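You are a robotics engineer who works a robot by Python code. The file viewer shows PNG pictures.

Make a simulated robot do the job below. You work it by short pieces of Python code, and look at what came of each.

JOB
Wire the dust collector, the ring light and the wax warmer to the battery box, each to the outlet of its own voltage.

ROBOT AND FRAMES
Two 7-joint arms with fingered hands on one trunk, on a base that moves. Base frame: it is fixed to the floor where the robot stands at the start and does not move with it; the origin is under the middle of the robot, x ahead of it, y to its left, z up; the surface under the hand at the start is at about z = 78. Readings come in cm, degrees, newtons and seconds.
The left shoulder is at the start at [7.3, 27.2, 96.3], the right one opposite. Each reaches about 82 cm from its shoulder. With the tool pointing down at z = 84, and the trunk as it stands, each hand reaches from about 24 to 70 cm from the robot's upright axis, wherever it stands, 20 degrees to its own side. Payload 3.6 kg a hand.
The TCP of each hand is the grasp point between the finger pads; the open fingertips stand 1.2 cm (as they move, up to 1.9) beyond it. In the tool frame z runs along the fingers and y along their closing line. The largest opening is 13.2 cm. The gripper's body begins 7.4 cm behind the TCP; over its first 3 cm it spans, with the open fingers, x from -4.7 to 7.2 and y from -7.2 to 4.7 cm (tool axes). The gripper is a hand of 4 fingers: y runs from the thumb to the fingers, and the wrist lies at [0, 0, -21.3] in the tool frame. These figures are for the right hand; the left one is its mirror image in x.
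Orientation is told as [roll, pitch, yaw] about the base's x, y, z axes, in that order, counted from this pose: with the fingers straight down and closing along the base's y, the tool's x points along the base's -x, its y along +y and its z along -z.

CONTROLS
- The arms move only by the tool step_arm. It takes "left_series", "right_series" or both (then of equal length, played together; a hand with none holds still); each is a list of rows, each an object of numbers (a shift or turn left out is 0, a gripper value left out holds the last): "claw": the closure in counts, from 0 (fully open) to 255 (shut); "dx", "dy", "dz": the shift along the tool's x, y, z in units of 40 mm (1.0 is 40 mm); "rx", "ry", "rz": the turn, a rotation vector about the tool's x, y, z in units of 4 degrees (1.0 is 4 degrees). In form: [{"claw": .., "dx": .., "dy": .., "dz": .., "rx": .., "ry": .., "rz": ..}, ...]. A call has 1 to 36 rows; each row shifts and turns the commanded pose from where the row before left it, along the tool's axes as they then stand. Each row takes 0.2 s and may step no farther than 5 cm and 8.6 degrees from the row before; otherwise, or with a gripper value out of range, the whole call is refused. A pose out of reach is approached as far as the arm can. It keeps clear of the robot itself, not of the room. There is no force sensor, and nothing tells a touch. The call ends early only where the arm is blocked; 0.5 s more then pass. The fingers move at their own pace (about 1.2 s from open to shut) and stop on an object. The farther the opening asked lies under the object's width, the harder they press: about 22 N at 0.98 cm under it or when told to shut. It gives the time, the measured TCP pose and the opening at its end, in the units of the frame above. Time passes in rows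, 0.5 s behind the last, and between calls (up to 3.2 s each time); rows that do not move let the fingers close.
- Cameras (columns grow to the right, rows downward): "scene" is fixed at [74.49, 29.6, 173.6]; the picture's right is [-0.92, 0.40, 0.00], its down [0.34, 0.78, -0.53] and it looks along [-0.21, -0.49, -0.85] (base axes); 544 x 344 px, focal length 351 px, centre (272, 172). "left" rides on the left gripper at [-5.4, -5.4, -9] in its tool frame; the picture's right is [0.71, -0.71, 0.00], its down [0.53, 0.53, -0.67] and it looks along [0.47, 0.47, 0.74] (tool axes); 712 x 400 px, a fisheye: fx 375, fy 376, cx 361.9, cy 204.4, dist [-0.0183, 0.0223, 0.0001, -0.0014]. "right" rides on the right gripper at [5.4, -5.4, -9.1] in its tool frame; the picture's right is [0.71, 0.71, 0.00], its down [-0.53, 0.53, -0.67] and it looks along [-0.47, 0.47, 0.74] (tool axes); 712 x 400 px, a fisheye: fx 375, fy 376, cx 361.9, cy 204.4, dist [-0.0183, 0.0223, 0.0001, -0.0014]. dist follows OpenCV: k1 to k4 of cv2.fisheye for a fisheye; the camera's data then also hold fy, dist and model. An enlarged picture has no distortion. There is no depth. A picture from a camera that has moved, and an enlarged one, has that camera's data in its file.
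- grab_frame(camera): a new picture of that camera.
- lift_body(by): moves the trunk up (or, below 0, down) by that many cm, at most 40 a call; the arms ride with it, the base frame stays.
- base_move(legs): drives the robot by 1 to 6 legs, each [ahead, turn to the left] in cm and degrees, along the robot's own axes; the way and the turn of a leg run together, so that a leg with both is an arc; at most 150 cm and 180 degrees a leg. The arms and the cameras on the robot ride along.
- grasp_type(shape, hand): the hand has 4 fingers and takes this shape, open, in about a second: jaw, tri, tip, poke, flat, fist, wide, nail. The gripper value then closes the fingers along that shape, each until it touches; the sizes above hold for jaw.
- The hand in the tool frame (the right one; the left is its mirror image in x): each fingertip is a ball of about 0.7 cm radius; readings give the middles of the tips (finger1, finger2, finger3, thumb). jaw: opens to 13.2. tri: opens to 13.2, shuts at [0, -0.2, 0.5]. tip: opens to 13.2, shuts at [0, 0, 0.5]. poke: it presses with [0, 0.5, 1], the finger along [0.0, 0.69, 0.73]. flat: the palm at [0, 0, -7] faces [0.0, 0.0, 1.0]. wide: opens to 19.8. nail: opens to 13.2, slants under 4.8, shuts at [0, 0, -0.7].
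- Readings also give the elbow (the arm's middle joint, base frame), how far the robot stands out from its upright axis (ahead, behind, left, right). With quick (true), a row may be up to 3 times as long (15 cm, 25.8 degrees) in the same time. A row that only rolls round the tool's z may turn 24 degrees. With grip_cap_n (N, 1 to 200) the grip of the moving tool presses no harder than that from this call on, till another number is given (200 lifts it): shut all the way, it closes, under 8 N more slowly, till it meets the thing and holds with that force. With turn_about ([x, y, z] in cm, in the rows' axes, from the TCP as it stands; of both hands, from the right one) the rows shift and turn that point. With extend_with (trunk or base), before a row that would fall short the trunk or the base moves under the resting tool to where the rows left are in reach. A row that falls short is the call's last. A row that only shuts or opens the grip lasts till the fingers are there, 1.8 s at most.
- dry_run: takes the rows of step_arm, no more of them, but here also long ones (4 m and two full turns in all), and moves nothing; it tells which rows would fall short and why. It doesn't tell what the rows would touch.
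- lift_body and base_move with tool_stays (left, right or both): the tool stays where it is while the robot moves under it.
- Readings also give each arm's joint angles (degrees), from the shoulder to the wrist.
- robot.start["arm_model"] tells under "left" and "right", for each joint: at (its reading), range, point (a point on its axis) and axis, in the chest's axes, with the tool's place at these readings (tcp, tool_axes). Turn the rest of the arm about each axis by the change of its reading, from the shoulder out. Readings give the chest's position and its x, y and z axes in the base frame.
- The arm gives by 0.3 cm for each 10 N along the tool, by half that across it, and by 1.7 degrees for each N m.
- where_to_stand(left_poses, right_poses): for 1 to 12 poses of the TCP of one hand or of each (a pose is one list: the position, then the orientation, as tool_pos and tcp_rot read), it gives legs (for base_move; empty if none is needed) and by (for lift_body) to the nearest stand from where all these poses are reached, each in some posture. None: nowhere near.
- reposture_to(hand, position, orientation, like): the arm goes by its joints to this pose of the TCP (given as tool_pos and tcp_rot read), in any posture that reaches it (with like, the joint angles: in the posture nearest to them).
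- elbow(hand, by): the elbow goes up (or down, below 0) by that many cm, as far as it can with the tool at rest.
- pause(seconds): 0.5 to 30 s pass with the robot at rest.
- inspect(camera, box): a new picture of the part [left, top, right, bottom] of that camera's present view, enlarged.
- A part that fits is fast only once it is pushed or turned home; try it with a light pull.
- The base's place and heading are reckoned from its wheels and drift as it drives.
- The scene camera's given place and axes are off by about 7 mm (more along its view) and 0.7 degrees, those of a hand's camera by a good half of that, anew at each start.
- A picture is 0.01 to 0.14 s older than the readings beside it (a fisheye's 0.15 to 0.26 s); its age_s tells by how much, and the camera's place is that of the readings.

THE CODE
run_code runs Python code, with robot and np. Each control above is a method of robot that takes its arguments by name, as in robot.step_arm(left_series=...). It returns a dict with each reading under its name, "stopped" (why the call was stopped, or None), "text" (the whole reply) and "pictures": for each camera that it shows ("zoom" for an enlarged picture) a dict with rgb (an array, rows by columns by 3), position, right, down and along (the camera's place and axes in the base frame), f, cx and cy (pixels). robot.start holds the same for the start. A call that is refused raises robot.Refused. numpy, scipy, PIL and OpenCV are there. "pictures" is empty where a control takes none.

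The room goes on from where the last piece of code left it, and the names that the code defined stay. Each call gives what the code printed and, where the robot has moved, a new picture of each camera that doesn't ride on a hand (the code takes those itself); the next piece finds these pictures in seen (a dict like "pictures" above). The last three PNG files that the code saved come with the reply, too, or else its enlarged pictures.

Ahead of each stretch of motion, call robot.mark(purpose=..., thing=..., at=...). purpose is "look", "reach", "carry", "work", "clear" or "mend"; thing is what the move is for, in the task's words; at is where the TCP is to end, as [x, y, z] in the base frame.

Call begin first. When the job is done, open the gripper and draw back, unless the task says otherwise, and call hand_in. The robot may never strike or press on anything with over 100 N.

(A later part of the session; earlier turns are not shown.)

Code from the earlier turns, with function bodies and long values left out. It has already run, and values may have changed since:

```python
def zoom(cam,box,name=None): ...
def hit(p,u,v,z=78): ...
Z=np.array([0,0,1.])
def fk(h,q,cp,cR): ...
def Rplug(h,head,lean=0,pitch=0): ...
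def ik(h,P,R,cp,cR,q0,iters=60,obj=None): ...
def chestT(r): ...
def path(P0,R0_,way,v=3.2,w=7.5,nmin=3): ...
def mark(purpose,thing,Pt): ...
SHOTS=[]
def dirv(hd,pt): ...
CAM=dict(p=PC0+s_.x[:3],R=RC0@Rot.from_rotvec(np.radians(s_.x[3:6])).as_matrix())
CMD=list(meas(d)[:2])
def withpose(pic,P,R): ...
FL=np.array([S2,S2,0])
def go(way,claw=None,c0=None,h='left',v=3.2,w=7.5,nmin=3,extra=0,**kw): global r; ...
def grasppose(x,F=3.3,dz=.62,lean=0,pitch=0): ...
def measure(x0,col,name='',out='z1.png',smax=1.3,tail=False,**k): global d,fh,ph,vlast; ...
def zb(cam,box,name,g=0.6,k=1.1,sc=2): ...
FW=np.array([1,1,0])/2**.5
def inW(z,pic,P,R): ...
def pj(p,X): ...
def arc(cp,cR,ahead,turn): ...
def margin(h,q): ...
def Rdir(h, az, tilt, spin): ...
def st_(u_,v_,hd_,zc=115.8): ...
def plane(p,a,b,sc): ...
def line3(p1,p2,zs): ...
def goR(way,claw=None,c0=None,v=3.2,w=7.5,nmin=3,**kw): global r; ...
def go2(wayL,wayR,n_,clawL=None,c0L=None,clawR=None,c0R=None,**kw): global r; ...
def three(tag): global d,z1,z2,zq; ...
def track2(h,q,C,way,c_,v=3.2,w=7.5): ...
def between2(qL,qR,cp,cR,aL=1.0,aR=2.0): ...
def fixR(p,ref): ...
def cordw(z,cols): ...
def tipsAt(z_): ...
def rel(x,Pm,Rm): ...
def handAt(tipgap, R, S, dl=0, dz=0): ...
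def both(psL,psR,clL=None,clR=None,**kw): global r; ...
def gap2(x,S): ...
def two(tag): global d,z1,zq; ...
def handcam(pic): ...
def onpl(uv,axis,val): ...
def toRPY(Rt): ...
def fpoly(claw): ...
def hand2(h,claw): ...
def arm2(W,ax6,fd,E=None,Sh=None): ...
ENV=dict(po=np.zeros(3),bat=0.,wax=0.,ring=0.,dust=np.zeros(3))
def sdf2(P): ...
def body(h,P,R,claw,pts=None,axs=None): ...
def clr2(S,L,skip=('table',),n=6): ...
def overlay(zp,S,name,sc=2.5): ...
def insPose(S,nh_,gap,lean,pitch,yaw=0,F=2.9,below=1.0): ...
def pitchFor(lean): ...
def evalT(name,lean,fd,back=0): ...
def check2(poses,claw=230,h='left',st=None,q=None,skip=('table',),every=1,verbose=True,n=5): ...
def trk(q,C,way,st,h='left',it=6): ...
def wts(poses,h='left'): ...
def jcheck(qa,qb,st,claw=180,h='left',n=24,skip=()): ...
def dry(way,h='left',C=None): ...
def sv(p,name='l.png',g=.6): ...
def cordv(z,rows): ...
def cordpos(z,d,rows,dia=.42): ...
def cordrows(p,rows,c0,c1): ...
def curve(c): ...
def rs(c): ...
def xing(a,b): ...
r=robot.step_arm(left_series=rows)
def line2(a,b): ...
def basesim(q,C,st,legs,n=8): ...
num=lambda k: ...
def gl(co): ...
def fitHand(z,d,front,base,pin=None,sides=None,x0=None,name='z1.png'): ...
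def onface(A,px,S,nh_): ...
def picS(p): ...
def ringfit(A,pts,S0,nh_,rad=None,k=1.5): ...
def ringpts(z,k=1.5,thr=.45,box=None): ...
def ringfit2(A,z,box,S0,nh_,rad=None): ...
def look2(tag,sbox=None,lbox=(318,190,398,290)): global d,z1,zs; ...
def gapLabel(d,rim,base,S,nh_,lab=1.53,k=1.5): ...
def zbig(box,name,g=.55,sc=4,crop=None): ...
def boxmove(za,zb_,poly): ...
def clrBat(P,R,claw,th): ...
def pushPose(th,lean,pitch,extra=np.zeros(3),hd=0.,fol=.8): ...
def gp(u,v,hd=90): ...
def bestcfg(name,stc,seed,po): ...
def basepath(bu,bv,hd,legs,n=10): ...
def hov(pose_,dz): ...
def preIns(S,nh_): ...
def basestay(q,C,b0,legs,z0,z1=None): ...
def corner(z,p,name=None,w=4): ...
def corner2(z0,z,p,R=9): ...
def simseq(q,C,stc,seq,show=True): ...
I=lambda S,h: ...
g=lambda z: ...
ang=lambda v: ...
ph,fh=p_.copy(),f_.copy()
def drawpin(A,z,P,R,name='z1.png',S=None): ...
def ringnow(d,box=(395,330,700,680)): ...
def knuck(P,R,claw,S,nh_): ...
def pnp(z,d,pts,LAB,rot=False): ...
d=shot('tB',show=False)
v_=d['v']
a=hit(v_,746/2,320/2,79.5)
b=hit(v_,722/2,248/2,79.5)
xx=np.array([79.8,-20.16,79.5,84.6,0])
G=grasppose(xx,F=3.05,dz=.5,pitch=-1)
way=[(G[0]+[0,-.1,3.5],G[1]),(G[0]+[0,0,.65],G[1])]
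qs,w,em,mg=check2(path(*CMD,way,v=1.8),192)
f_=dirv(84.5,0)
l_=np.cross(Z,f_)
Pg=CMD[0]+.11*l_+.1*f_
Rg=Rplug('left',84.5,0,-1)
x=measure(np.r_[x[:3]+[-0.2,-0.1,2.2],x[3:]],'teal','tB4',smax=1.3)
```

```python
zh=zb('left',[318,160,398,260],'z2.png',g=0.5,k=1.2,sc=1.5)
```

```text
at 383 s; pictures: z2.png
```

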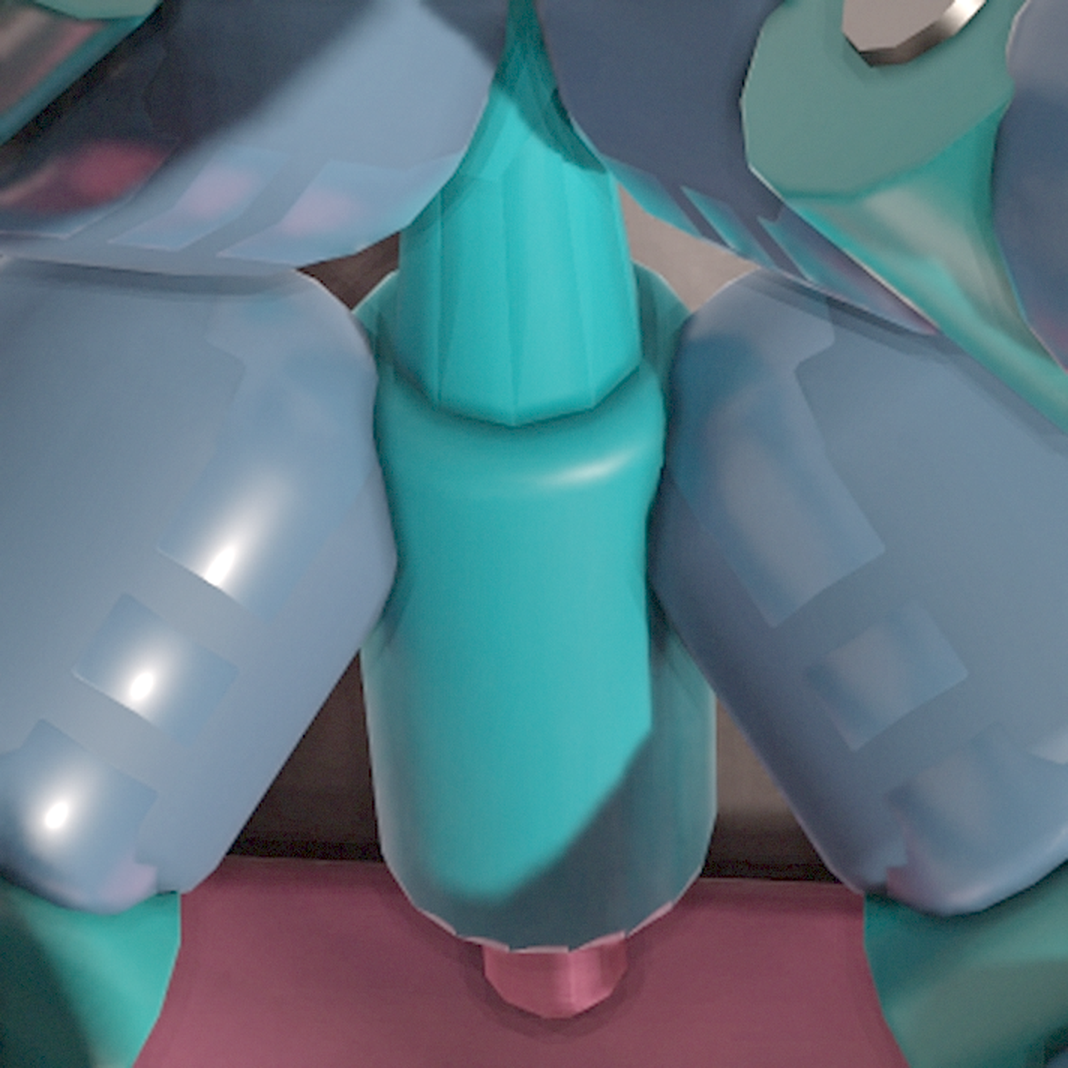

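```python
front=[(378,820),(386,866),(413,905),(456,937),(512,951),(570,951),(626,936),(674,905),(702,865),(715,815)]
base=[(396,345),(415,385),(436,403),(475,416),(514,425),(555,418),(594,407),(620,380),(639,358)]
sides=[(362,660),(369,730),(375,790),(716,700),(716,760)]
x,(p_,f_),A=fitHand(zh,d,front,base,sides=sides)
ph,fh=p_.copy(),f_.copy()
cam=CAM['p'];ph=cam+(ph-cam)*1.015;print(ph@FW,ph[2])
S=np.array([73.8,14.5,82.25]);nh=-3
Ri=Rplug('left',-4.5,0,-3);Ppre=handAt(1.5,Ri,S,0,.15)
way=[(np.array([76.5,-23.5,86.5]),Rplug('left',78,0,-1)),(np.array([70.8,-19.5,88.3]),Rplug('left',62,0,0)),(np.array([69.2,-8,88.0]),Rplug('left',42,0,0)),(np.array([69.5,5,87.8]),Rplug('left',22,0,-1)),(Ppre+[0.2,0.3,3.4],Rplug('left',-1,0,-2)),(Ppre,Ri)]
ps=path(*CMD,way,v=2.4,w=6)
qs,w,em,mg=check2(ps,232,n=8);print(Ppre,qs[:,5].max(),qs[:,6].max(),[round(margin('left',q_)) for q_ in qs])
tips=np.array([P+R@(ph+.885*fh) for P,R in ps]);print({k_:round(float(v_.min()),1) for k_,v_ in sdf2(tips).items() if v_.min()<4})
```

```text
[ 79.42 -20.1   81.76  86.18  -0.98] [ 1.  0.  1.  2.  0.  0.  0.  0.  2.  1.  4.  2.  1.  1.  4.  1.  2.  6.
  5.  0.  0. -0.  2.  1.]
in hand F 3.08 left 0.09 below 0.78 yaw 1.7 up -2.0
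3.240538631334045 0.9229469252017601
rows 23 ikerr 0.01 margin 22 q [-36.  91. -56. 114.  -3. -23. 124.] j4 min/max 55.0 120.0 elbow [ 74.  16. 132.] [(0.43, ('strutL', 'cam'), 18), (1.49, ('poster', 'cam'), 19), (1.89, ('bat', 'knuck'), 22), (2.14, ('bat', 'fing'), 22), (2.51, ('pot', 'fing'), 8), (2.56, ('wax', 'fing'), 6), (2.59, ('pot', 'knuck'), 8), (2.61, ('poster', 'wrist'), 22)]
[68.14 14.79 83.14] -18.54146755059538 137.90154989944563 [53, 55, 53, 52, 51, 52, 48, 43, 39, 36, 33, 31, 29, 28, 26, 26, 25, 24, 25, 22, 24, 28, 30]
{'table': 3.5, 'bat': 1.1, 'ringb': 2.5, 'wax': 2.1, 'pot': 3.8}
at 383 s; pictures: z1.png
```

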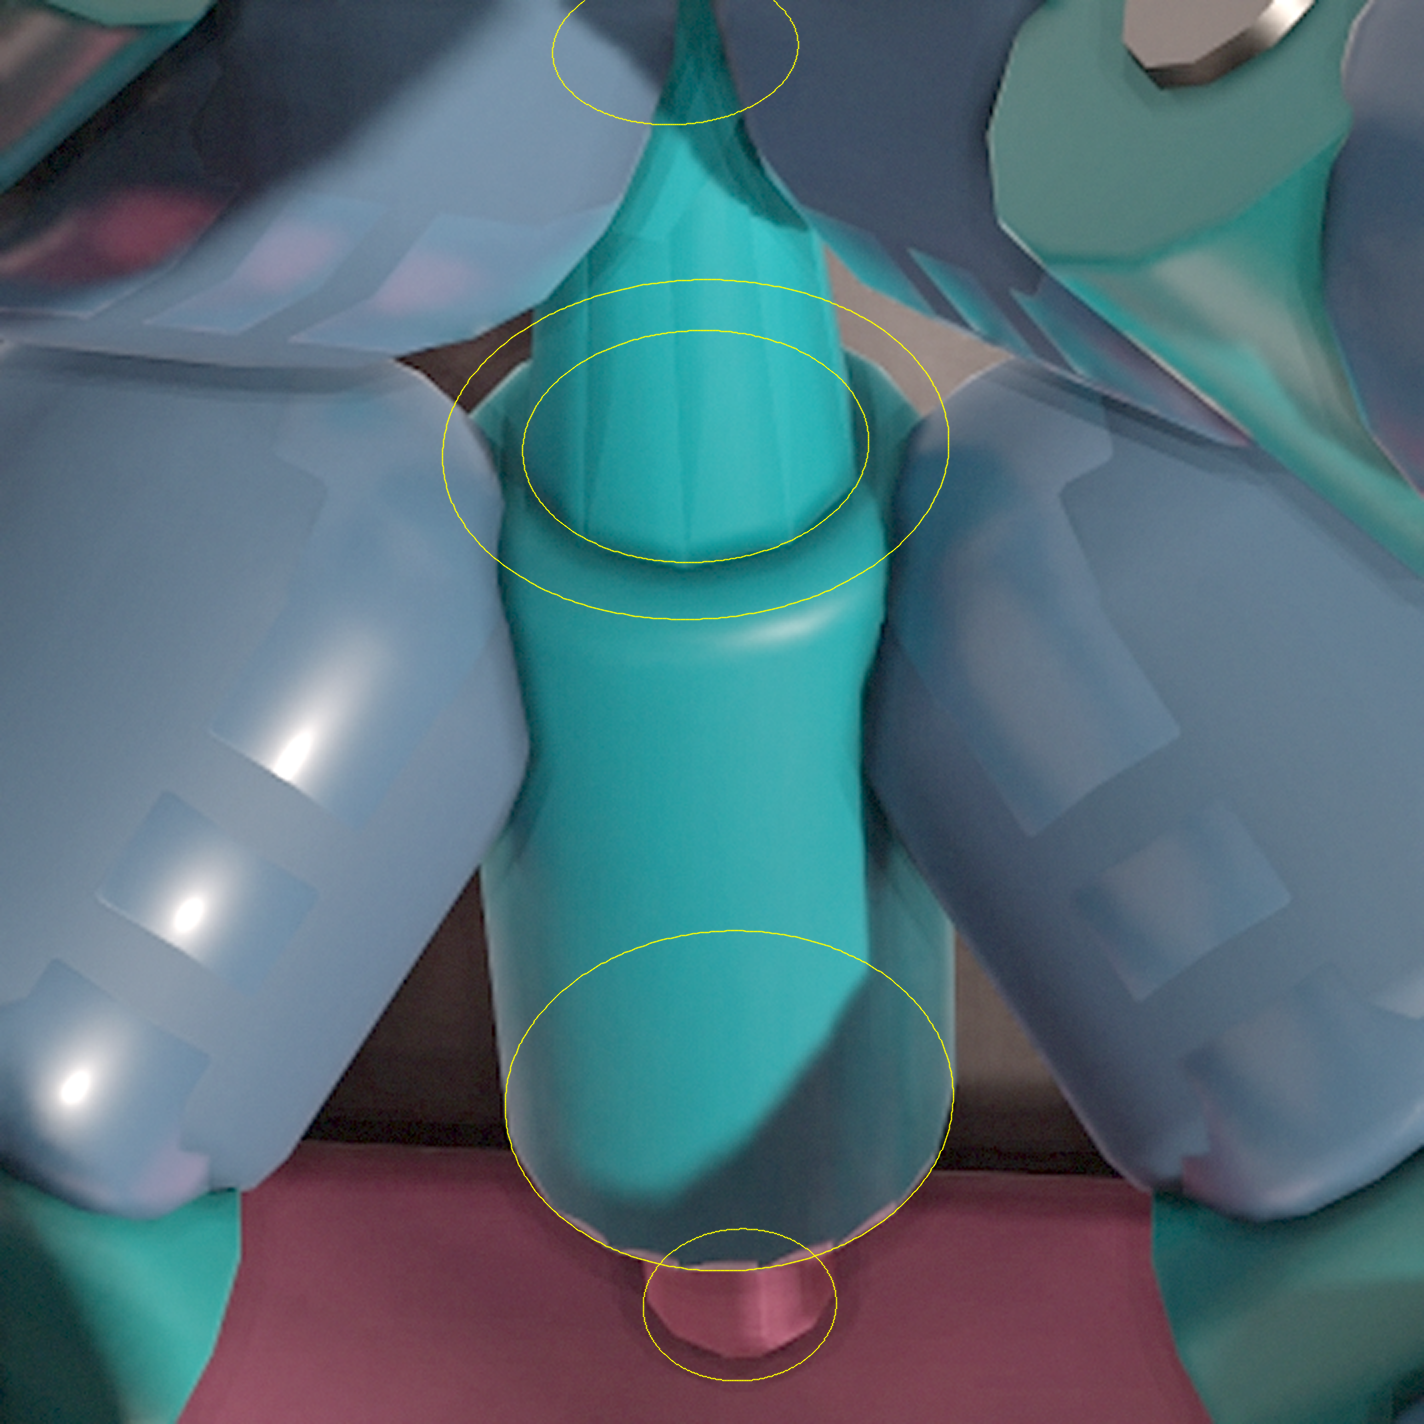

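```python
def clrpath(ps,claw=232,plug=True):
    w=(9,None)
    for i,(P,R) in enumerate(ps):
        S_,L_=body('left',P,R,claw)
        if plug:
            S_=np.r_[S_,[np.r_[P+R@(ph+s*fh),rr] for s,rr in((.7,.28),(0,.6),(-1,.6),(-2,.6))]];L_=np.r_[L_,['plug']*4]
        for k_,dd in sdf2(S_[:,:3]).items():
            if k_=='table':continue
            dd=dd-S_[:,3];j=dd.argmin()
            if dd[j]<w[0]: w=(round(float(dd[j]),2),k_,str(L_[j]),i)
    return w
import time
ENV['bat']=0.6
w0=way[:3];C3=w0[-1];best=(-9,None);rng=np.random.default_rng(0);t0=time.time()
p0=np.array([70.3,6,88,15,2, 69.3,13.5,87,0,1.]);sg=np.array([.7,2,.7,12,3,.5,1,.7,6,3]);pb=p0.copy()
def mkw(p): return [(p[0:3],Rplug('left',p[3],0,p[4])),(p[5:8],Rplug('left',p[8],0,p[9])),(Ppre+[-.1,0,1.2],Rplug('left',-4.5,0,-2)),(Ppre,Ri)]
while time.time()-t0<25:
    p=pb+sg*rng.normal(size=10)*rng.choice([.3,.7]) if best[1] is not None else p0
    p[4]=np.clip(p[4],-5,6);p[9]=np.clip(p[9],-5,5);p[8]=np.clip(p[8],-12,15);p[3]=np.clip(p[3],-12,40)
    w=clrpath(path(*C3,mkw(p),v=1.6,w=5)[:-2])
    if w[0]>best[0]: best=(w[0],w);pb=p
print(best,pb.round(1),clrpath([(Ppre,Ri)],plug=False))
```

```text
(1.38, (1.38, 'bat', 'plug', 18)) [ 71.2   1.2  89.6   1.5  -1.8  68.2  12.7  87.7 -12.    5. ] (1.89, 'bat', 'knuck', 0)
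at 383 s; pictures: none, as the robot has not moved
```

```python
way=[(np.array([76.5,-23.5,86.5]),Rplug('left',78,0,-1)),(np.array([70.8,-19.5,88.3]),Rplug('left',60,0,0)),(np.array([69.6,-9,88.6]),Rplug('left',32,0,0)),(np.array([70.6,1.5,89.0]),Rplug('left',4,0,0)),(np.array([68.3,12.7,87.7]),Rplug('left',-11,0,4.5)),(Ppre+[-.1,0,1.2],Rplug('left',-4.5,0,-2)),(Ppre,Ri)]
ps=path(*CMD,way,v=2.4,w=6)
qs,w,em,mg=check2(ps,232,n=8);print(clrpath(ps),qs[:,5].max(),qs[:,6].max(),[round(margin('left',q_)) for q_ in qs]);print(qs[::3].round())
o=dry(ps[::2][:35]) if False else None
```

```text
rows 24 ikerr 0.01 margin 21 q [-42.  90. -49. 114.   2. -23. 117.] j4 min/max 55.0 118.0 elbow [ 74.  17. 132.] [(1.49, ('poster', 'cam'), 19), (1.79, ('strutL', 'cam'), 19), (1.89, ('bat', 'knuck'), 23), (2.14, ('bat', 'fing'), 23), (2.31, ('poster', 'wrist'), 23), (2.46, ('pot', 'knuck'), 8), (2.5, ('wax', 'fing'), 7), (2.52, ('pot', 'fing'), 9)]
(1.25, 'bat', 'plug', 23) -10.218922869025638 119.94783781375023 [53, 55, 53, 53, 52, 52, 48, 44, 41, 37, 34, 32, 31, 29, 28, 27, 26, 26, 26, 26, 24, 21, 23, 24]
[[ 21.  66. -48.  55.  85. -58. 115.]
 [ 18.  75. -48.  77.  82. -59. 119.]
 [ 11.  84. -49.  96.  78. -52. 115.]
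 [  1.  92. -51. 107.  74. -42. 105.]
 [ -7.  99. -55. 113.  68. -31.  94.]
 [-15. 105. -59. 117.  55. -19.  88.]
 [-31. 105. -56. 118.  22. -11. 107.]
 [-45.  95. -47. 116.   1. -18. 119.]]
at 383 s; pictures: none, as the robot has not moved
```

```python
dd=[s_ for s_ in SHOTS if s_['name']=='ringpre'][-1];print(hit(dd['v'],1410/2,110/2,79.1).round(2),hit(withpose(dd['pic'],*dd['meas'][:2]),1410/2,110/2,79.1).round(2))
dd=[s_ for s_ in SHOTS if s_['name']=='ring13'][-1];print(hit(dd['v'],1338/2,72/2,79.1).round(2),hit(withpose(dd['pic'],*dd['meas'][:2]),1338/2,72/2,79.1).round(2))
dd=[s_ for s_ in SHOTS if s_['name']=='tB'][-1];print([hit(dd['v'],a/2,b/2,79.1).round(2) for a,b in[(1219,68),(1247,299),(1186,637)]])
us=np.arange(55,68,.05)
for zz_ in (79.3,85,90,93,96,99,102):
    Q=np.c_[us,np.full(len(us),10.75),np.full(len(us),zz_)];D=sdf2(Q)
    print(zz_,'strut edge',us[D['strutL']<.05].max() if (D['strutL']<.05).any() else None,'board',us[D['poster']<.05].max() if (D['poster']<.05).any() else None)
Q=np.c_[us,np.full(len(us),18),np.full(len(us),79.05)];print('plate',us[sdf2(Q)['plate']<.02].max())
vs=np.arange(5,15,.05);Q=np.c_[np.full(len(vs),60),vs,np.full(len(vs),81)];print('strut v',vs[sdf2(Q)['strutL']<.02][[0,-1]])
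# strut edge from the scene camera
zS=zb('scene',[235,190,285,240],'z3.png',.6,1.1,2)
```

```text
[65.27 19.3  79.1 ] [65.25 19.   79.1 ]
[65.21 19.08 79.1 ] [65.32 18.94 79.1 ]
[array([ 65.39, -22.9 ,  79.1 ]), array([ 64.22, -14.6 ,  79.1 ]), array([64.1 ,  9.99, 79.1 ])]
79.3 strut edge None board None
85 strut edge None board None
90 strut edge None board None
93 strut edge None board None
96 strut edge None board 55.599999999999966
99 strut edge None board 57.349999999999866
102 strut edge None board 59.09999999999977
plate 64.69999999999945
strut v [11.15 11.45]
at 383 s; pictures: z3.png
```

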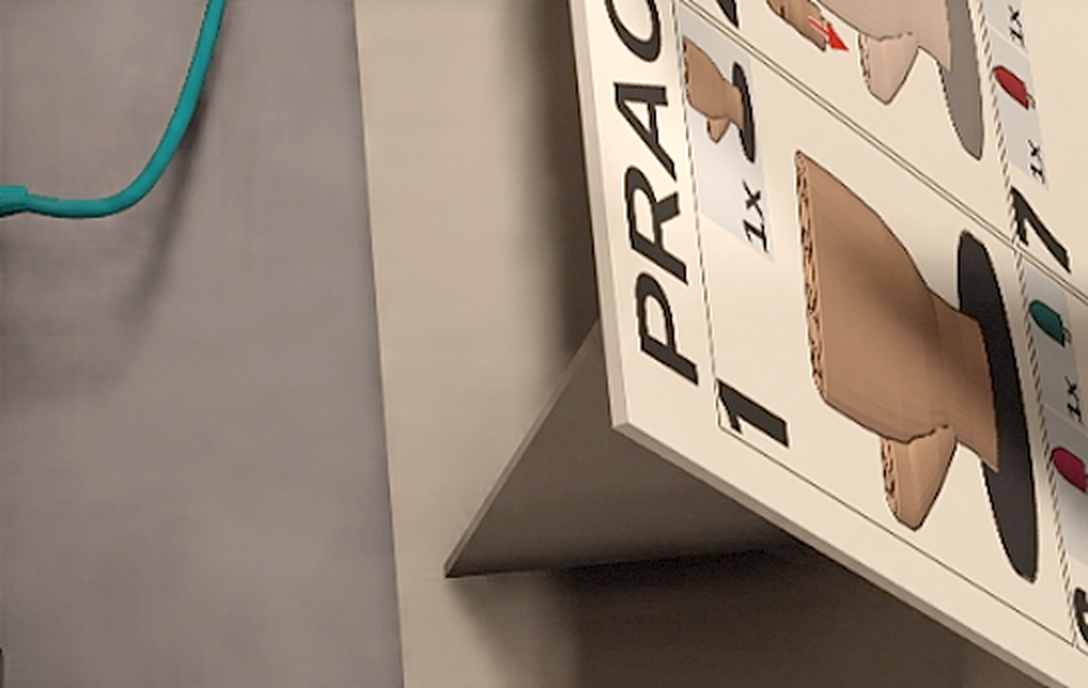

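```python
ENV['po']=np.array([-3.35,0.15,0])
def elbowsim(q,C,stc,dz):
    q=np.array(q,float);z0=fk('left',q,*stc)[2][3][2]
    for it in range(400):
        P,R,pts,axs=fk('left',q,*stc)
        if (pts[3][2]-z0-dz)*np.sign(dz)>=0: break
        J=np.array([np.r_[np.cross(a,P-p_)/20,a] for a,p_ in zip(axs,pts)]).T;nv=np.linalg.svd(J)[2][-1]
        ze=fk('left',q+.1*nv,*stc)[2][3][2]-pts[3][2];q=q+np.sign(ze*dz)*nv*1.0;q,e=ik('left',*C,*stc,q,3)
    return q
stc=chestT(r);q0=np.array(r['left_joint angles'],float)
for hd,uu,zz_ in[(40,69.6,86.6),(30,69.2,86.6),(50,70,86.6)]:
    way=[(np.array([76.5,-23.5,86.5]),Rplug('left',78,0,-1)),(np.array([70.8,-19.5,88.3]),Rplug('left',64,0,0)),(np.array([69.4,-8,87.6]),Rplug('left',55,0,0)),(np.array([69.8,5,87.2]),Rplug('left',hd+8,0,0)),(np.array([uu,14.6,zz_]),Rplug('left',hd,0,0)),(np.array([68.3,15.6,84.8]),Rplug('left',8,0,-1)),(Ppre,Ri)]
    ps=path(*CMD,way,v=2.4,w=6);print(hd,clrpath(ps[:-3]),clrpath(ps[-12:],plug=False))
    for dz in(0,-1.5,-3):
        qe=elbowsim(q0,CMD,stc,dz) if dz else q0
        qs,w,em,mg=check2(ps,232,q=qe,verbose=False,n=12);print('  ',dz,qe.round(),'mg',round(mg),'j6max',qs[:,5].max().round(),'j7max',qs[:,6].max().round(),qs[-1].round(),fk('left',qs[-1],*stc)[2][3].round(),[(a,b) for a,b,c in w if b[1] in('fore','wrist','upper','elbow')])
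```

```text
40 (0.69, 'strutL', 'cam', 23) (0.69, 'strutL', 'cam', 6)
   0 [ 21.  65. -48.  53.  86. -58. 114.] mg 6 j6max -14.0 j7max 166.0 [-34.  92. -59. 114.  -5. -23. 126.] [ 74.  15. 132.] [(2.17, ('poster', 'wrist'))]
   -1.5 [ 18.  62. -38.  52.  78. -62. 113.] mg 5 j6max -15.0 j7max 146.0 [-44.  89. -45. 114.   5. -23. 114.] [ 74.  18. 132.] [(1.66, ('poster', 'wrist'))]
   -3 [ 15.  58. -27.  52.  70. -66. 112.] mg 0 j6max -18.0 j7max 124.0 [-53.  85. -33. 113.  15. -24.  99.] [ 73.  20. 132.] [(1.27, ('poster', 'wrist'))]
30 (0.69, 'bat', 'plug', 18) (0.69, 'strutL', 'cam', 6)
   0 [ 21.  65. -48.  53.  86. -58. 114.] mg 15 j6max -15.0 j7max 157.0 [-35.  92. -57. 114.  -4. -23. 125.] [ 74.  16. 132.] [(2.11, ('poster', 'wrist'))]
   -1.5 [ 18.  62. -38.  52.  78. -62. 113.] mg 5 j6max -16.0 j7max 138.0 [-45.  88. -44. 113.   6. -23. 112.] [ 73.  18. 132.] [(1.6, ('poster', 'wrist'))]
   -3 [ 15.  58. -27.  52.  70. -66. 112.] mg 0 j6max -19.0 j7max 119.0 [-54.  84. -31. 113.  17. -24.  96.] [ 73.  21. 132.] [(1.21, ('poster', 'wrist'))]
50 (0.63, 'bat', 'plug', 22) (0.69, 'strutL', 'cam', 6)
   0 [ 21.  65. -48.  53.  86. -58. 114.] mg 0 j6max -14.0 j7max 172.0 [-33.  92. -59. 114.  -5. -23. 127.] [ 74.  15. 132.] [(2.18, ('poster', 'wrist'))]
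   -1.5 [ 18.  62. -38.  52.  78. -62. 113.] mg 4 j6max -14.0 j7max 153.0 [-43.  89. -47. 114.   3. -23. 115.] [ 74.  17. 132.] [(1.71, ('poster', 'wrist'))]
   -3 [ 15.  58. -27.  52.  70. -66. 112.] mg 0 j6max -17.0 j7max 132.0 [-51.  86. -35. 113.  13. -23. 102.] [ 73.  20. 132.] [(1.32, ('poster', 'wrist'))]
at 383 s; pictures: none, as the robot has not moved
```

```python
best=None
for hd in(-15,-22,-30):
  for zz_ in (86.0,86.6):
    for u2 in (68.3,68.7):
        way=[(np.array([76.5,-23.5,86.5]),Rplug('left',76,0,-1)),(np.array([70.8,-19.5,88.3]),Rplug('left',56,0,0)),(np.array([69.6,-8.5,88.0]),Rplug('left',24,0,0)),(np.array([70.6,1.5,87.2]),Rplug('left',-2,0,0)),(np.array([70.3,7.5,zz_+.2]),Rplug('left',hd,0,0)),(np.array([u2,12.2,zz_]),Rplug('left',hd,0,0)),(Ppre+[.05,.4,1.6],Rplug('left',-8,0,-1)),(Ppre,Ri)]
        ps=path(*CMD,way,v=2.4,w=6);c=clrpath(ps[:-2])
        qs,w,em,mg=check2(ps,232,verbose=False,n=12,every=3)
        print(hd,zz_,u2,c,'mg',round(mg),'j6max',qs[:,5].max().round(),qs[-1].round(),len(ps))
        if best is None or c[0]>best[0]: best=(c[0],way)
```

```text
-15 86.0 68.3 (0.73, 'ringb', 'plug', 16) mg 18 j6max -16.0 [-45.  89. -44. 113.   5. -23. 112.] 24
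-15 86.0 68.7 (0.74, 'ringb', 'plug', 16) mg 17 j6max -16.0 [-45.  89. -44. 113.   6. -23. 112.] 24
-15 86.6 68.3 (0.81, 'ringb', 'plug', 16) mg 18 j6max -16.0 [-44.  89. -46. 114.   4. -23. 114.] 24
-15 86.6 68.7 (0.81, 'ringb', 'plug', 16) mg 18 j6max -15.0 [-44.  89. -45. 114.   5. -23. 114.] 24
-22 86.0 68.3 (0.76, 'ringb', 'plug', 16) mg 17 j6max -16.0 [-46.  88. -43. 113.   6. -23. 111.] 26
-22 86.0 68.7 (0.76, 'ringb', 'plug', 17) mg 17 j6max -16.0 [-46.  88. -43. 113.   6. -23. 111.] 26
-22 86.6 68.3 (0.82, 'ringb', 'plug', 16) mg 18 j6max -15.0 [-45.  89. -45. 113.   5. -23. 113.] 26
-22 86.6 68.7 (0.82, 'ringb', 'plug', 16) mg 17 j6max -15.0 [-45.  89. -44. 113.   5. -23. 113.] 26
-30 86.0 68.3 (0.76, 'ringb', 'plug', 17) mg 16 j6max -16.0 [-47.  88. -42. 113.   7. -23. 110.] 29
-30 86.0 68.7 (0.76, 'ringb', 'plug', 17) mg 16 j6max -16.0 [-47.  88. -42. 113.   7. -23. 110.] 29
-30 86.6 68.3 (0.83, 'ringb', 'plug', 16) mg 17 j6max -16.0 [-45.  88. -44. 113.   6. -23. 112.] 29
-30 86.6 68.7 (0.83, 'ringb', 'plug', 16) mg 17 j6max -15.0 [-46.  88. -44. 113.   6. -23. 112.] 29
at 383 s; pictures: none, as the robot has not moved
```

```python
ENV['ring']=0.6;ENV['wax']=0.4
hd,zz_,u2=-15,86.4,68.3
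way=[(np.array([76.5,-23.5,86.5]),Rplug('left',76,0,-1)),(np.array([70.8,-19.5,88.3]),Rplug('left',56,0,0)),(np.array([69.6,-8.5,88.0]),Rplug('left',24,0,0)),(np.array([70.4,1.5,87.2]),Rplug('left',-2,0,0)),(np.array([70.2,7.5,zz_+.2]),Rplug('left',hd,0,0)),(np.array([u2,12.2,zz_]),Rplug('left',hd,0,0)),(Ppre+[.05,.4,1.6],Rplug('left',-8,0,-1)),(Ppre,Ri)]
ps=path(*CMD,way,v=2.4,w=6);print(clrpath(ps))
qs,w,em,mg=check2(ps,232,n=8)
assert w[0][0]>1.0 and em<.3 and clrpath(ps)[0]>.9
go(way,v=2.4,w=6)
print('reach' in r['text'])
look2('b1pre',[200,130,300,270]);sv(d['pic'],'a.png')
```

```text
(0.96, 'strutL', 'cam', 19)
rows 24 ikerr 0.01 margin 18 q [-44.  89. -45. 114.   5. -23. 114.] j4 min/max 55.0 118.0 elbow [ 74.  18. 132.] [(0.96, ('strutL', 'cam'), 19), (1.45, ('poster', 'cam'), 20), (1.66, ('poster', 'wrist'), 23), (1.89, ('bat', 'knuck'), 23), (2.14, ('bat', 'fing'), 23), (2.16, ('strutR', 'cam'), 10), (2.51, ('strutL', 'knuck'), 23), (2.56, ('strutL', 'fing'), 23)]
Traceback (most recent call last):
  File "code280", line 6, in <module>
    assert w[0][0]>1.0 and em<.3 and clrpath(ps)[0]>.9
           ^^^^^^^^^^^^^^^^^^^^^^^^^^^^^^^^^^^^^^^^^^^
AssertionError
at 383 s; pictures: none, as the robot has not moved
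```

```python
hd,zz_,u2=-23,86.6,68.6
way=[(np.array([76.5,-23.5,86.5]),Rplug('left',76,0,-1)),(np.array([70.8,-19.5,88.3]),Rplug('left',54,0,0)),(np.array([69.6,-8.5,88.0]),Rplug('left',21,0,0)),(np.array([70.4,1.5,87.2]),Rplug('left',-6,0,0)),(np.array([70.4,7.8,zz_+.2]),Rplug('left',hd,0,0)),(np.array([u2,12.6,zz_]),Rplug('left',hd,0,0)),(Ppre+[.05,.4,1.8],Rplug('left',-10,0,-1)),(Ppre,Ri)]
ps=path(*CMD,way,v=2.4,w=6);print(clrpath(ps),clrpath(path(*CMD,way,v=.8,w=2)))
qs,w,em,mg=check2(ps,232,n=8)
assert w[0][0]>1.2 and em<.3 and clrpath(ps)[0]>1.1
go(way,v=2.4,w=6)
print('reach' in r['text'])
look2('b1pre',[200,130,300,270]);sv(d['pic'],'a.png')
```

```text
(1.14, 'bat', 'plug', 21) (1.14, 'bat', 'plug', 63)
rows 26 ikerr 0.01 margin 17 q [-45.  89. -44. 113.   6. -23. 112.] j4 min/max 56.0 118.0 elbow [ 73.  18. 132.] [(1.61, ('poster', 'wrist'), 25), (1.71, ('poster', 'cam'), 22), (1.89, ('bat', 'knuck'), 25), (2.14, ('bat', 'fing'), 25), (2.18, ('strutR', 'cam'), 10), (2.21, ('strutL', 'cam'), 19), (2.51, ('strutL', 'knuck'), 25), (2.56, ('strutL', 'fing'), 25)]
t 388.3 stopped None P [68.17 14.91 83.03] head -4.8 nose-up 3.1 up [-0.05  0.01  1.  ] w 1.51 q [-44.0, 88.6, -45.8, 113.1, 3.6, -22.6, 114.0] elbow [ 73.6  17.7 132.3]
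  cmd [68.14 14.79 83.14] read-cmd [[0.03, 0.12, -0.11], [0.16, 0.17, 0.04]] rot [-0.15 -0.12 -0.27]
False
  cam-cmd [ 0.08  0.08 -0.04]
[[-0.99, -0.01, 0.29], [-0.01, 1.53, 0.46], [1.44, -0.07, 0.53], [0.04, -1.16, 0.39]]
at 388 s; pictures: scene, z1.png, z3.png, a.png
```

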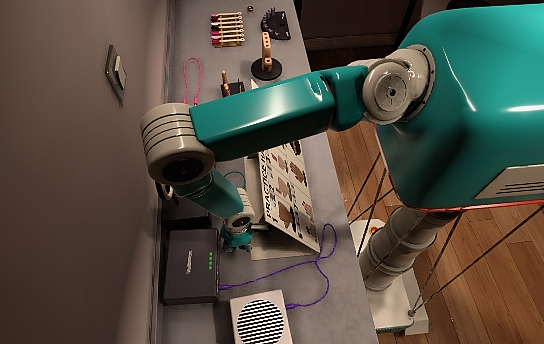

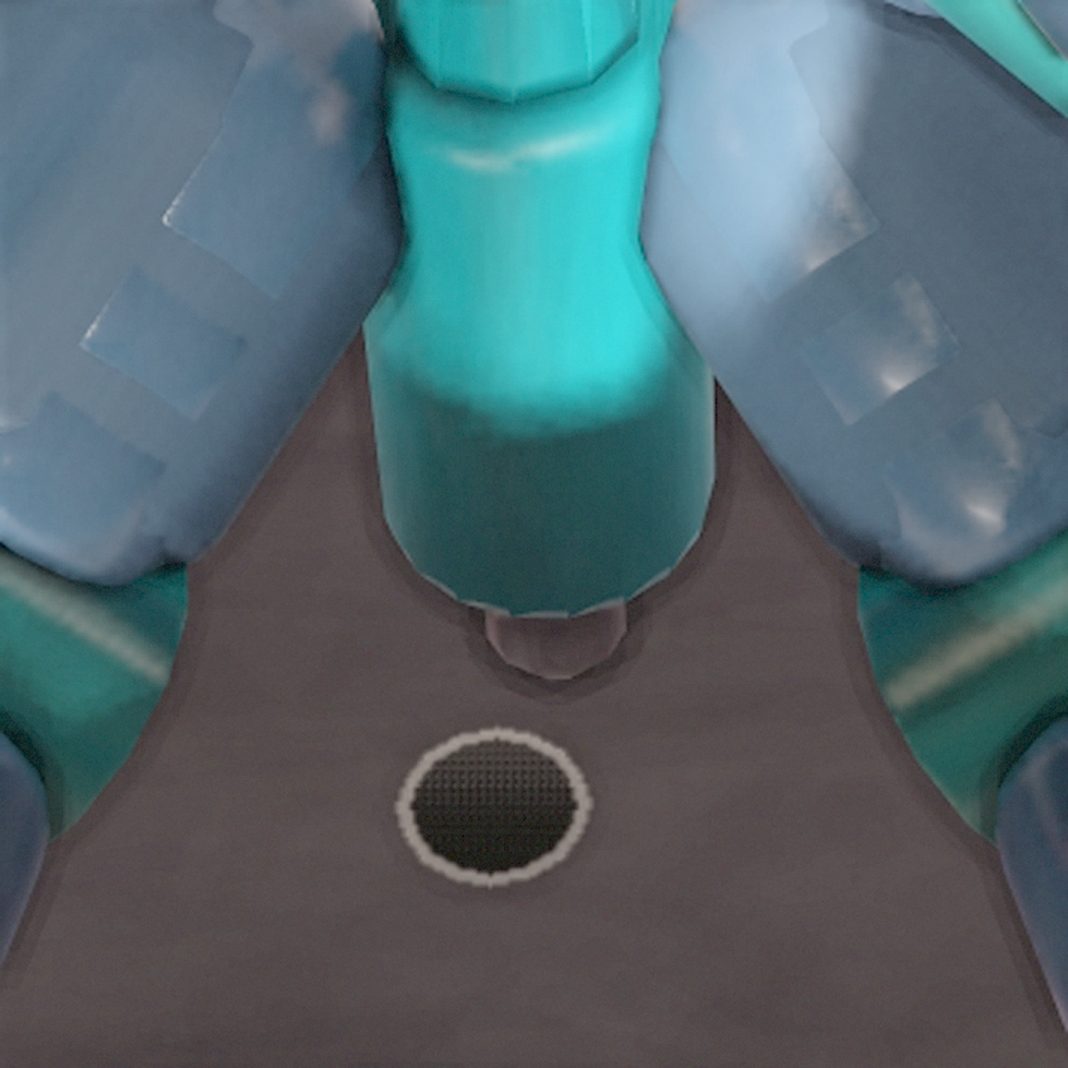

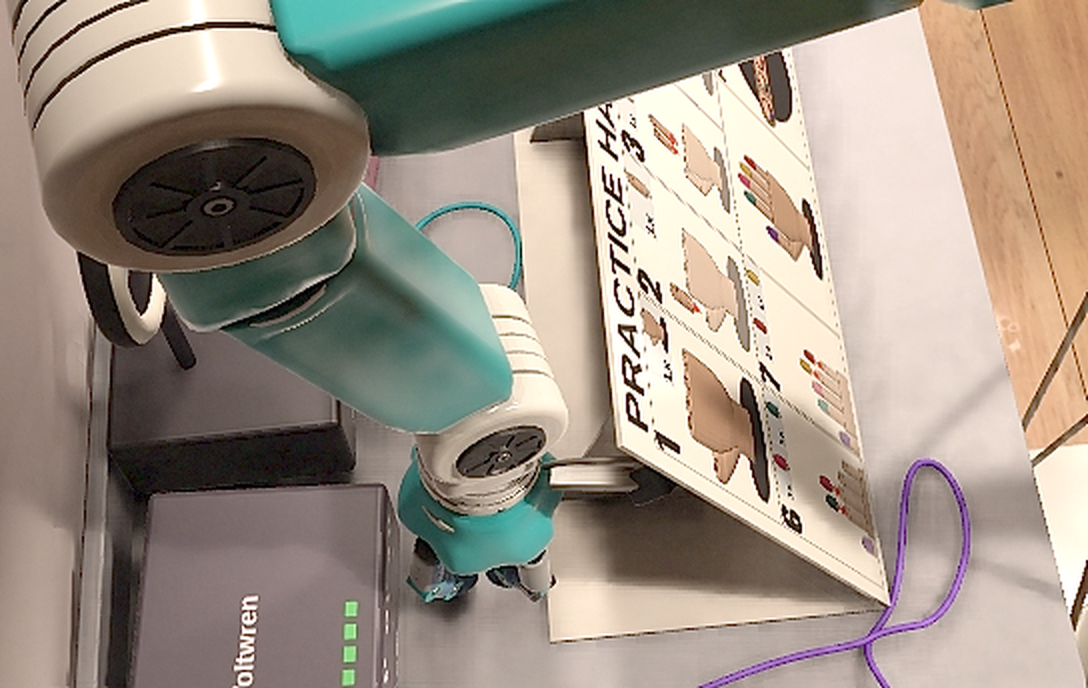

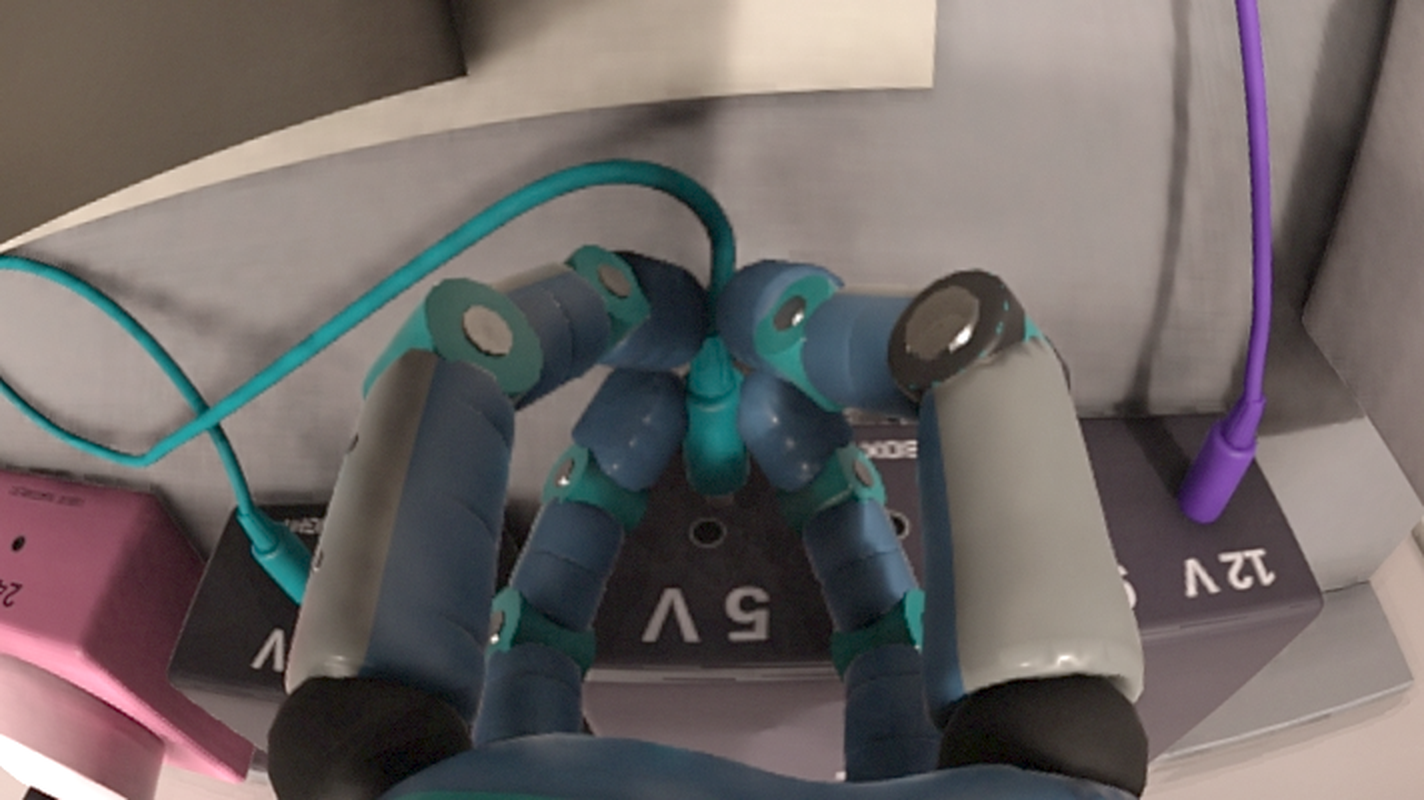

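```python
zbat0=zoom('scene',[160,225,225,310])
o=ringfit2(d['A'],d['z'],(385,715,605,900),S,nh,rad=.358);print(o);S=o[0].copy()
print(ringnow(d,(385,715,605,900)))
front=[(384,500),(391,537),(420,572),(460,601),(514,616),(569,616),(624,601),(673,570),(702,532),(714,482)]
base=[(400,20),(418,60),(438,81),(475,92),(513,101),(555,92),(590,82),(617,58),(637,38)]
sides=[(365,335),(372,400),(379,460),(716,390),(716,440)]
x,(p_,f_),A=fitHand(d['z'],d,front,base,sides=sides)
v_=d['v'];a=hit(v_,590/2,664/2,85.3);b=hit(v_,835/2,662/2,85.3);c=hit(v_,1300/2,597/2,85.3);print(a,b,c,ang(b-a)-90,ang(c-a)-90)
zl=zb('left',[305,250,405,350],'z2.png',.5,1.2,1.5)
```

```text
(array([73.5 , 14.23, 82.26]), 0.358, 0.015, 1183)
ring (measured pose) (array([73.51, 14.34, 82.29]), np.float64(0.35481071934100455), 0.015, 1183) hand [68.23 14.92 83.1 ]
(array([73.51, 14.34, 82.29]), np.float64(0.35481071934100455), 0.015, 1183)
[71.28 14.64 82.47 -2.58  0.53] [ 1.  1.  1.  1.  1.  0.  0.  1.  1.  0.  7.  3.  2.  0.  4.  0.  1.  5.
  3.  1.  1. -0.  3.  2.]
in hand F 3.10 left 0.09 below 0.83 yaw 1.9 up -2.5
[73.57 11.89 85.3 ] [73.9  16.69 85.3 ] [74.16 28.13 85.3 ] -3.931086089016631 -2.086055898554534
at 388 s; pictures: z1.png, z2.png
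```

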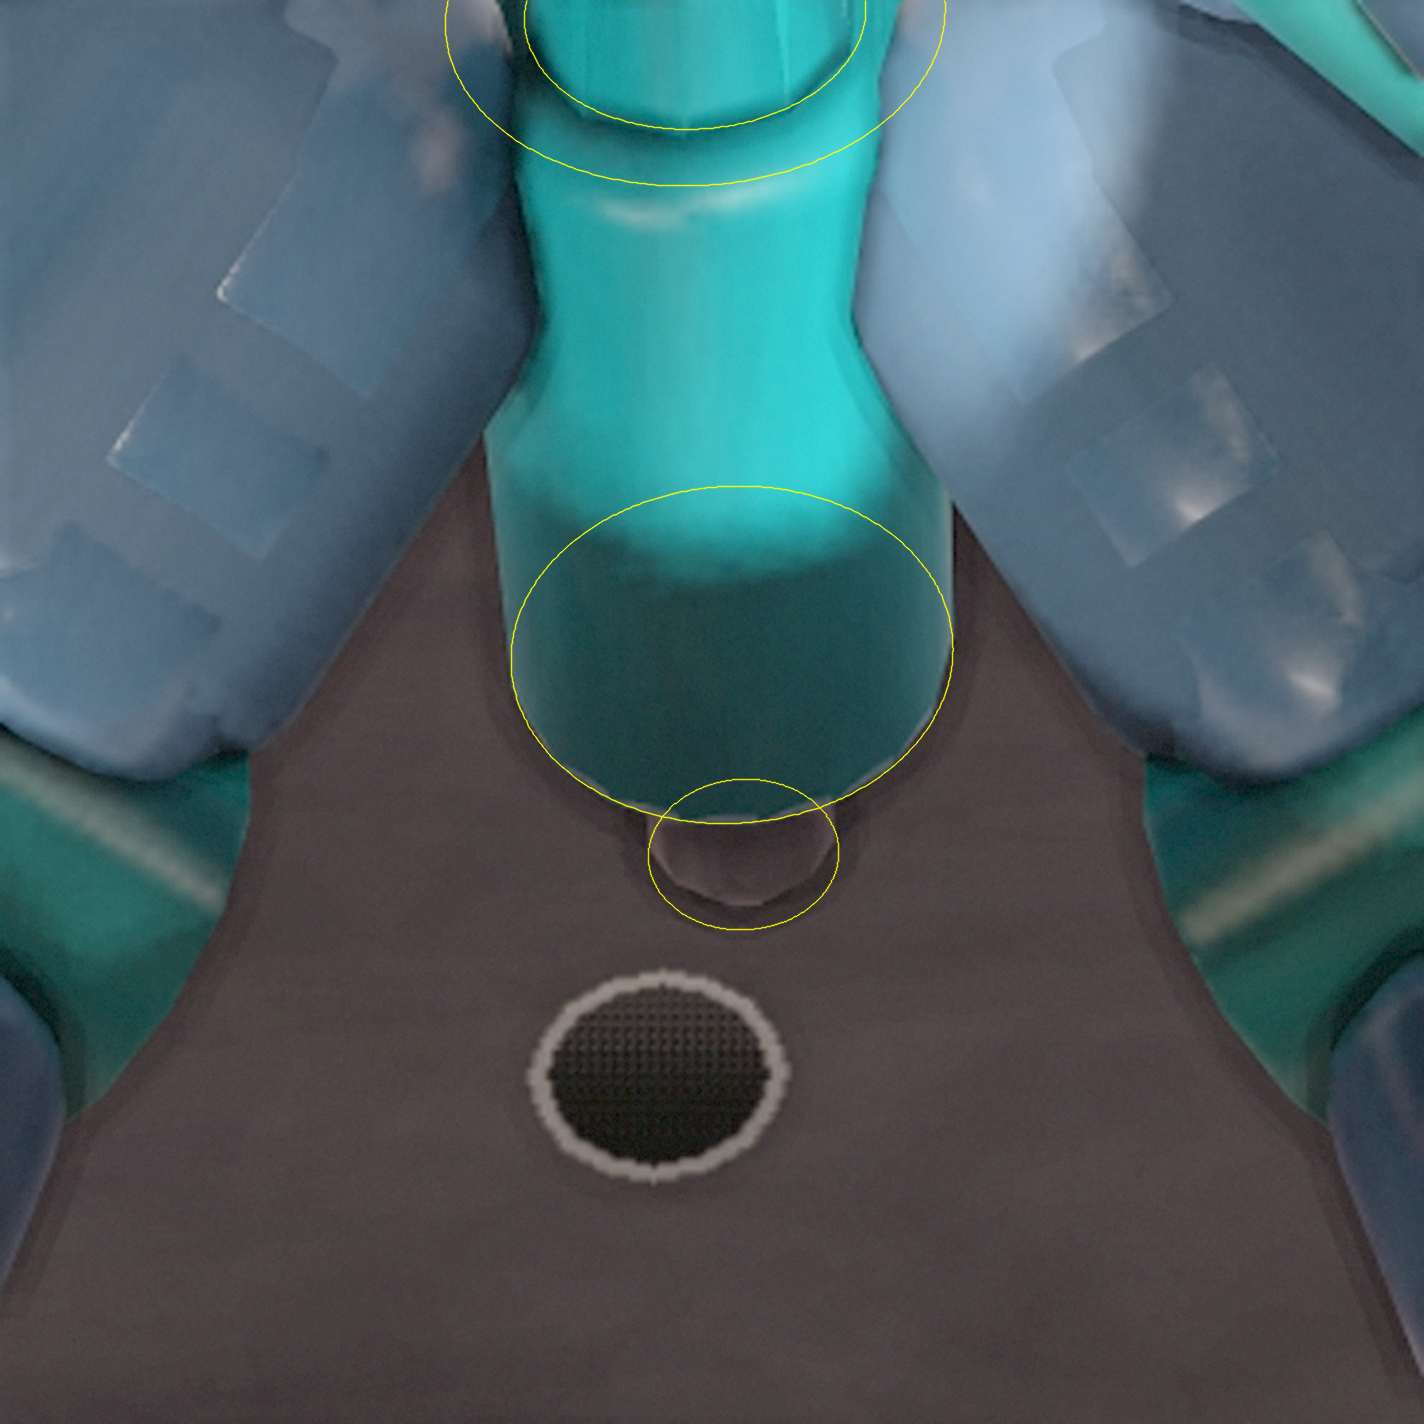

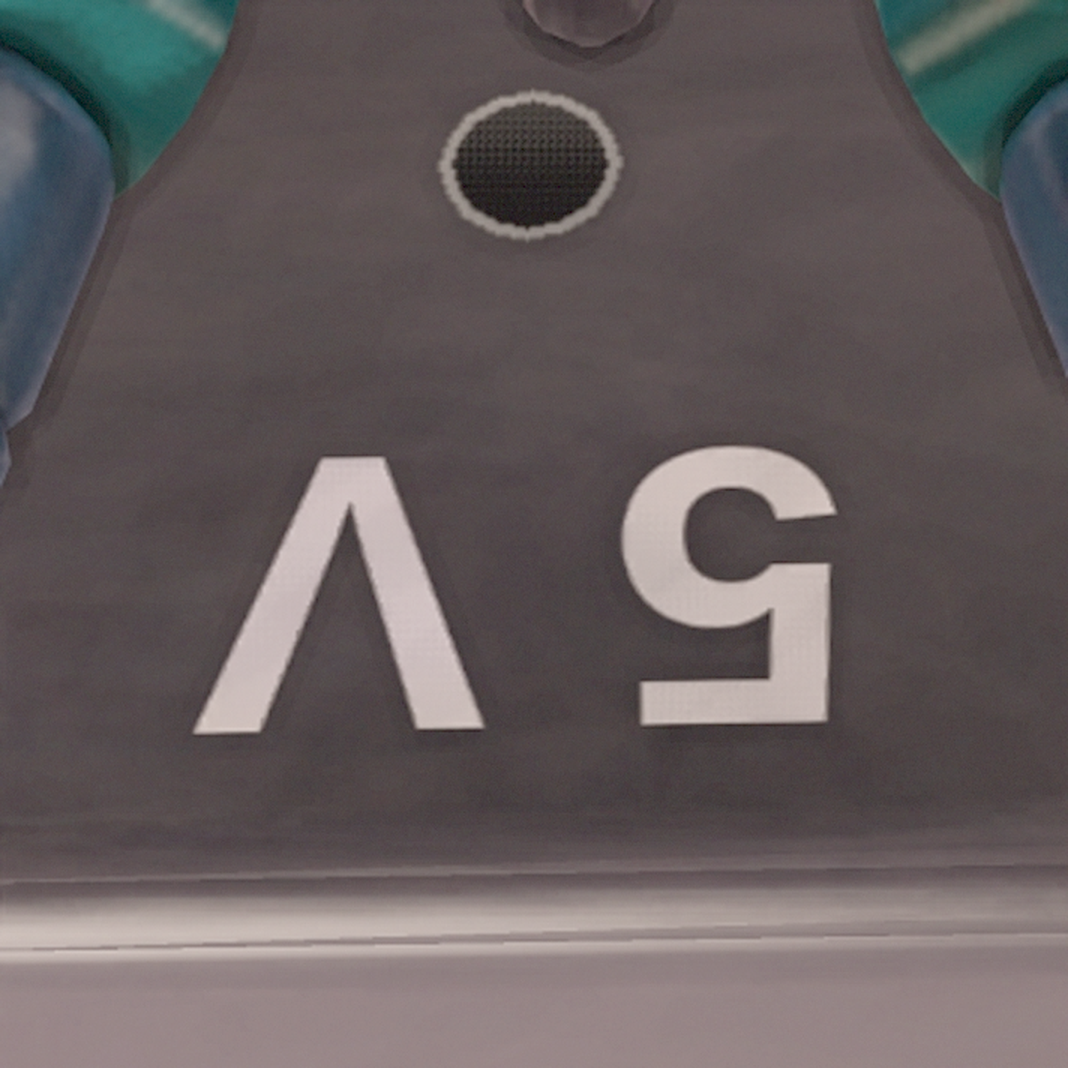

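```python
nh=-3.2
AL=inW(zl,d['pic'],*d['cmd']);labpx=[(192,735),(485,728),(322,457),(385,457),(640,725),(827,721)]
LAB=np.array([onface(AL,(a/1.5,b/1.5),S,nh) for a,b in labpx]);print((LAB-S).round(2))
ph=cam+(p_-cam)*1.02;fh=f_.copy()
Ri=Rplug('left',-5.0,0,-3.5)
go([(handAt(.5,Ri,S,0,.05),Ri)],v=.5)
look2('b1_2');drawpin(d['A'],d['z'],*CMD,S=S)
print(ringfit2(d['A'],d['z'],(420,600,700,820),S,nh))
```

```text
[[-0.07 -1.28  2.63]
 [-0.01 -0.16  2.62]
 [-0.05 -0.84  1.43]
 [-0.03 -0.58  1.43]
 [ 0.02  0.44  2.62]
 [ 0.06  1.15  2.62]]
t 389.2 stopped None P [68.72 14.62 82.9 ] head -4.6 nose-up 3.6 up [-0.06  0.    1.  ] w 1.51 q [-43.1, 88.8, -46.2, 112.4, 4.6, -22.4, 113.4] elbow [ 73.4  17.4 132.4]
  cmd [68.75 14.51 83.12] read-cmd [[-0.04, 0.11, -0.22], [0.1, 0.14, -0.05]] rot [-0.02 -0.1   0.33]
  cam-cmd [-0.   -0.02 -0.16]
[[-0.99, -0.01, 0.29], [-0.01, 1.53, 0.46], [1.44, -0.07, 0.53], [0.04, -1.16, 0.39]]
axis meets face at [0.   0.   0.06] tip [-0.5   0.03  0.05]
(array([73.5 , 14.21, 82.5 ]), np.float64(0.35078245114641404), 0.015, 918)
at 389 s; pictures: scene, z1.png
```

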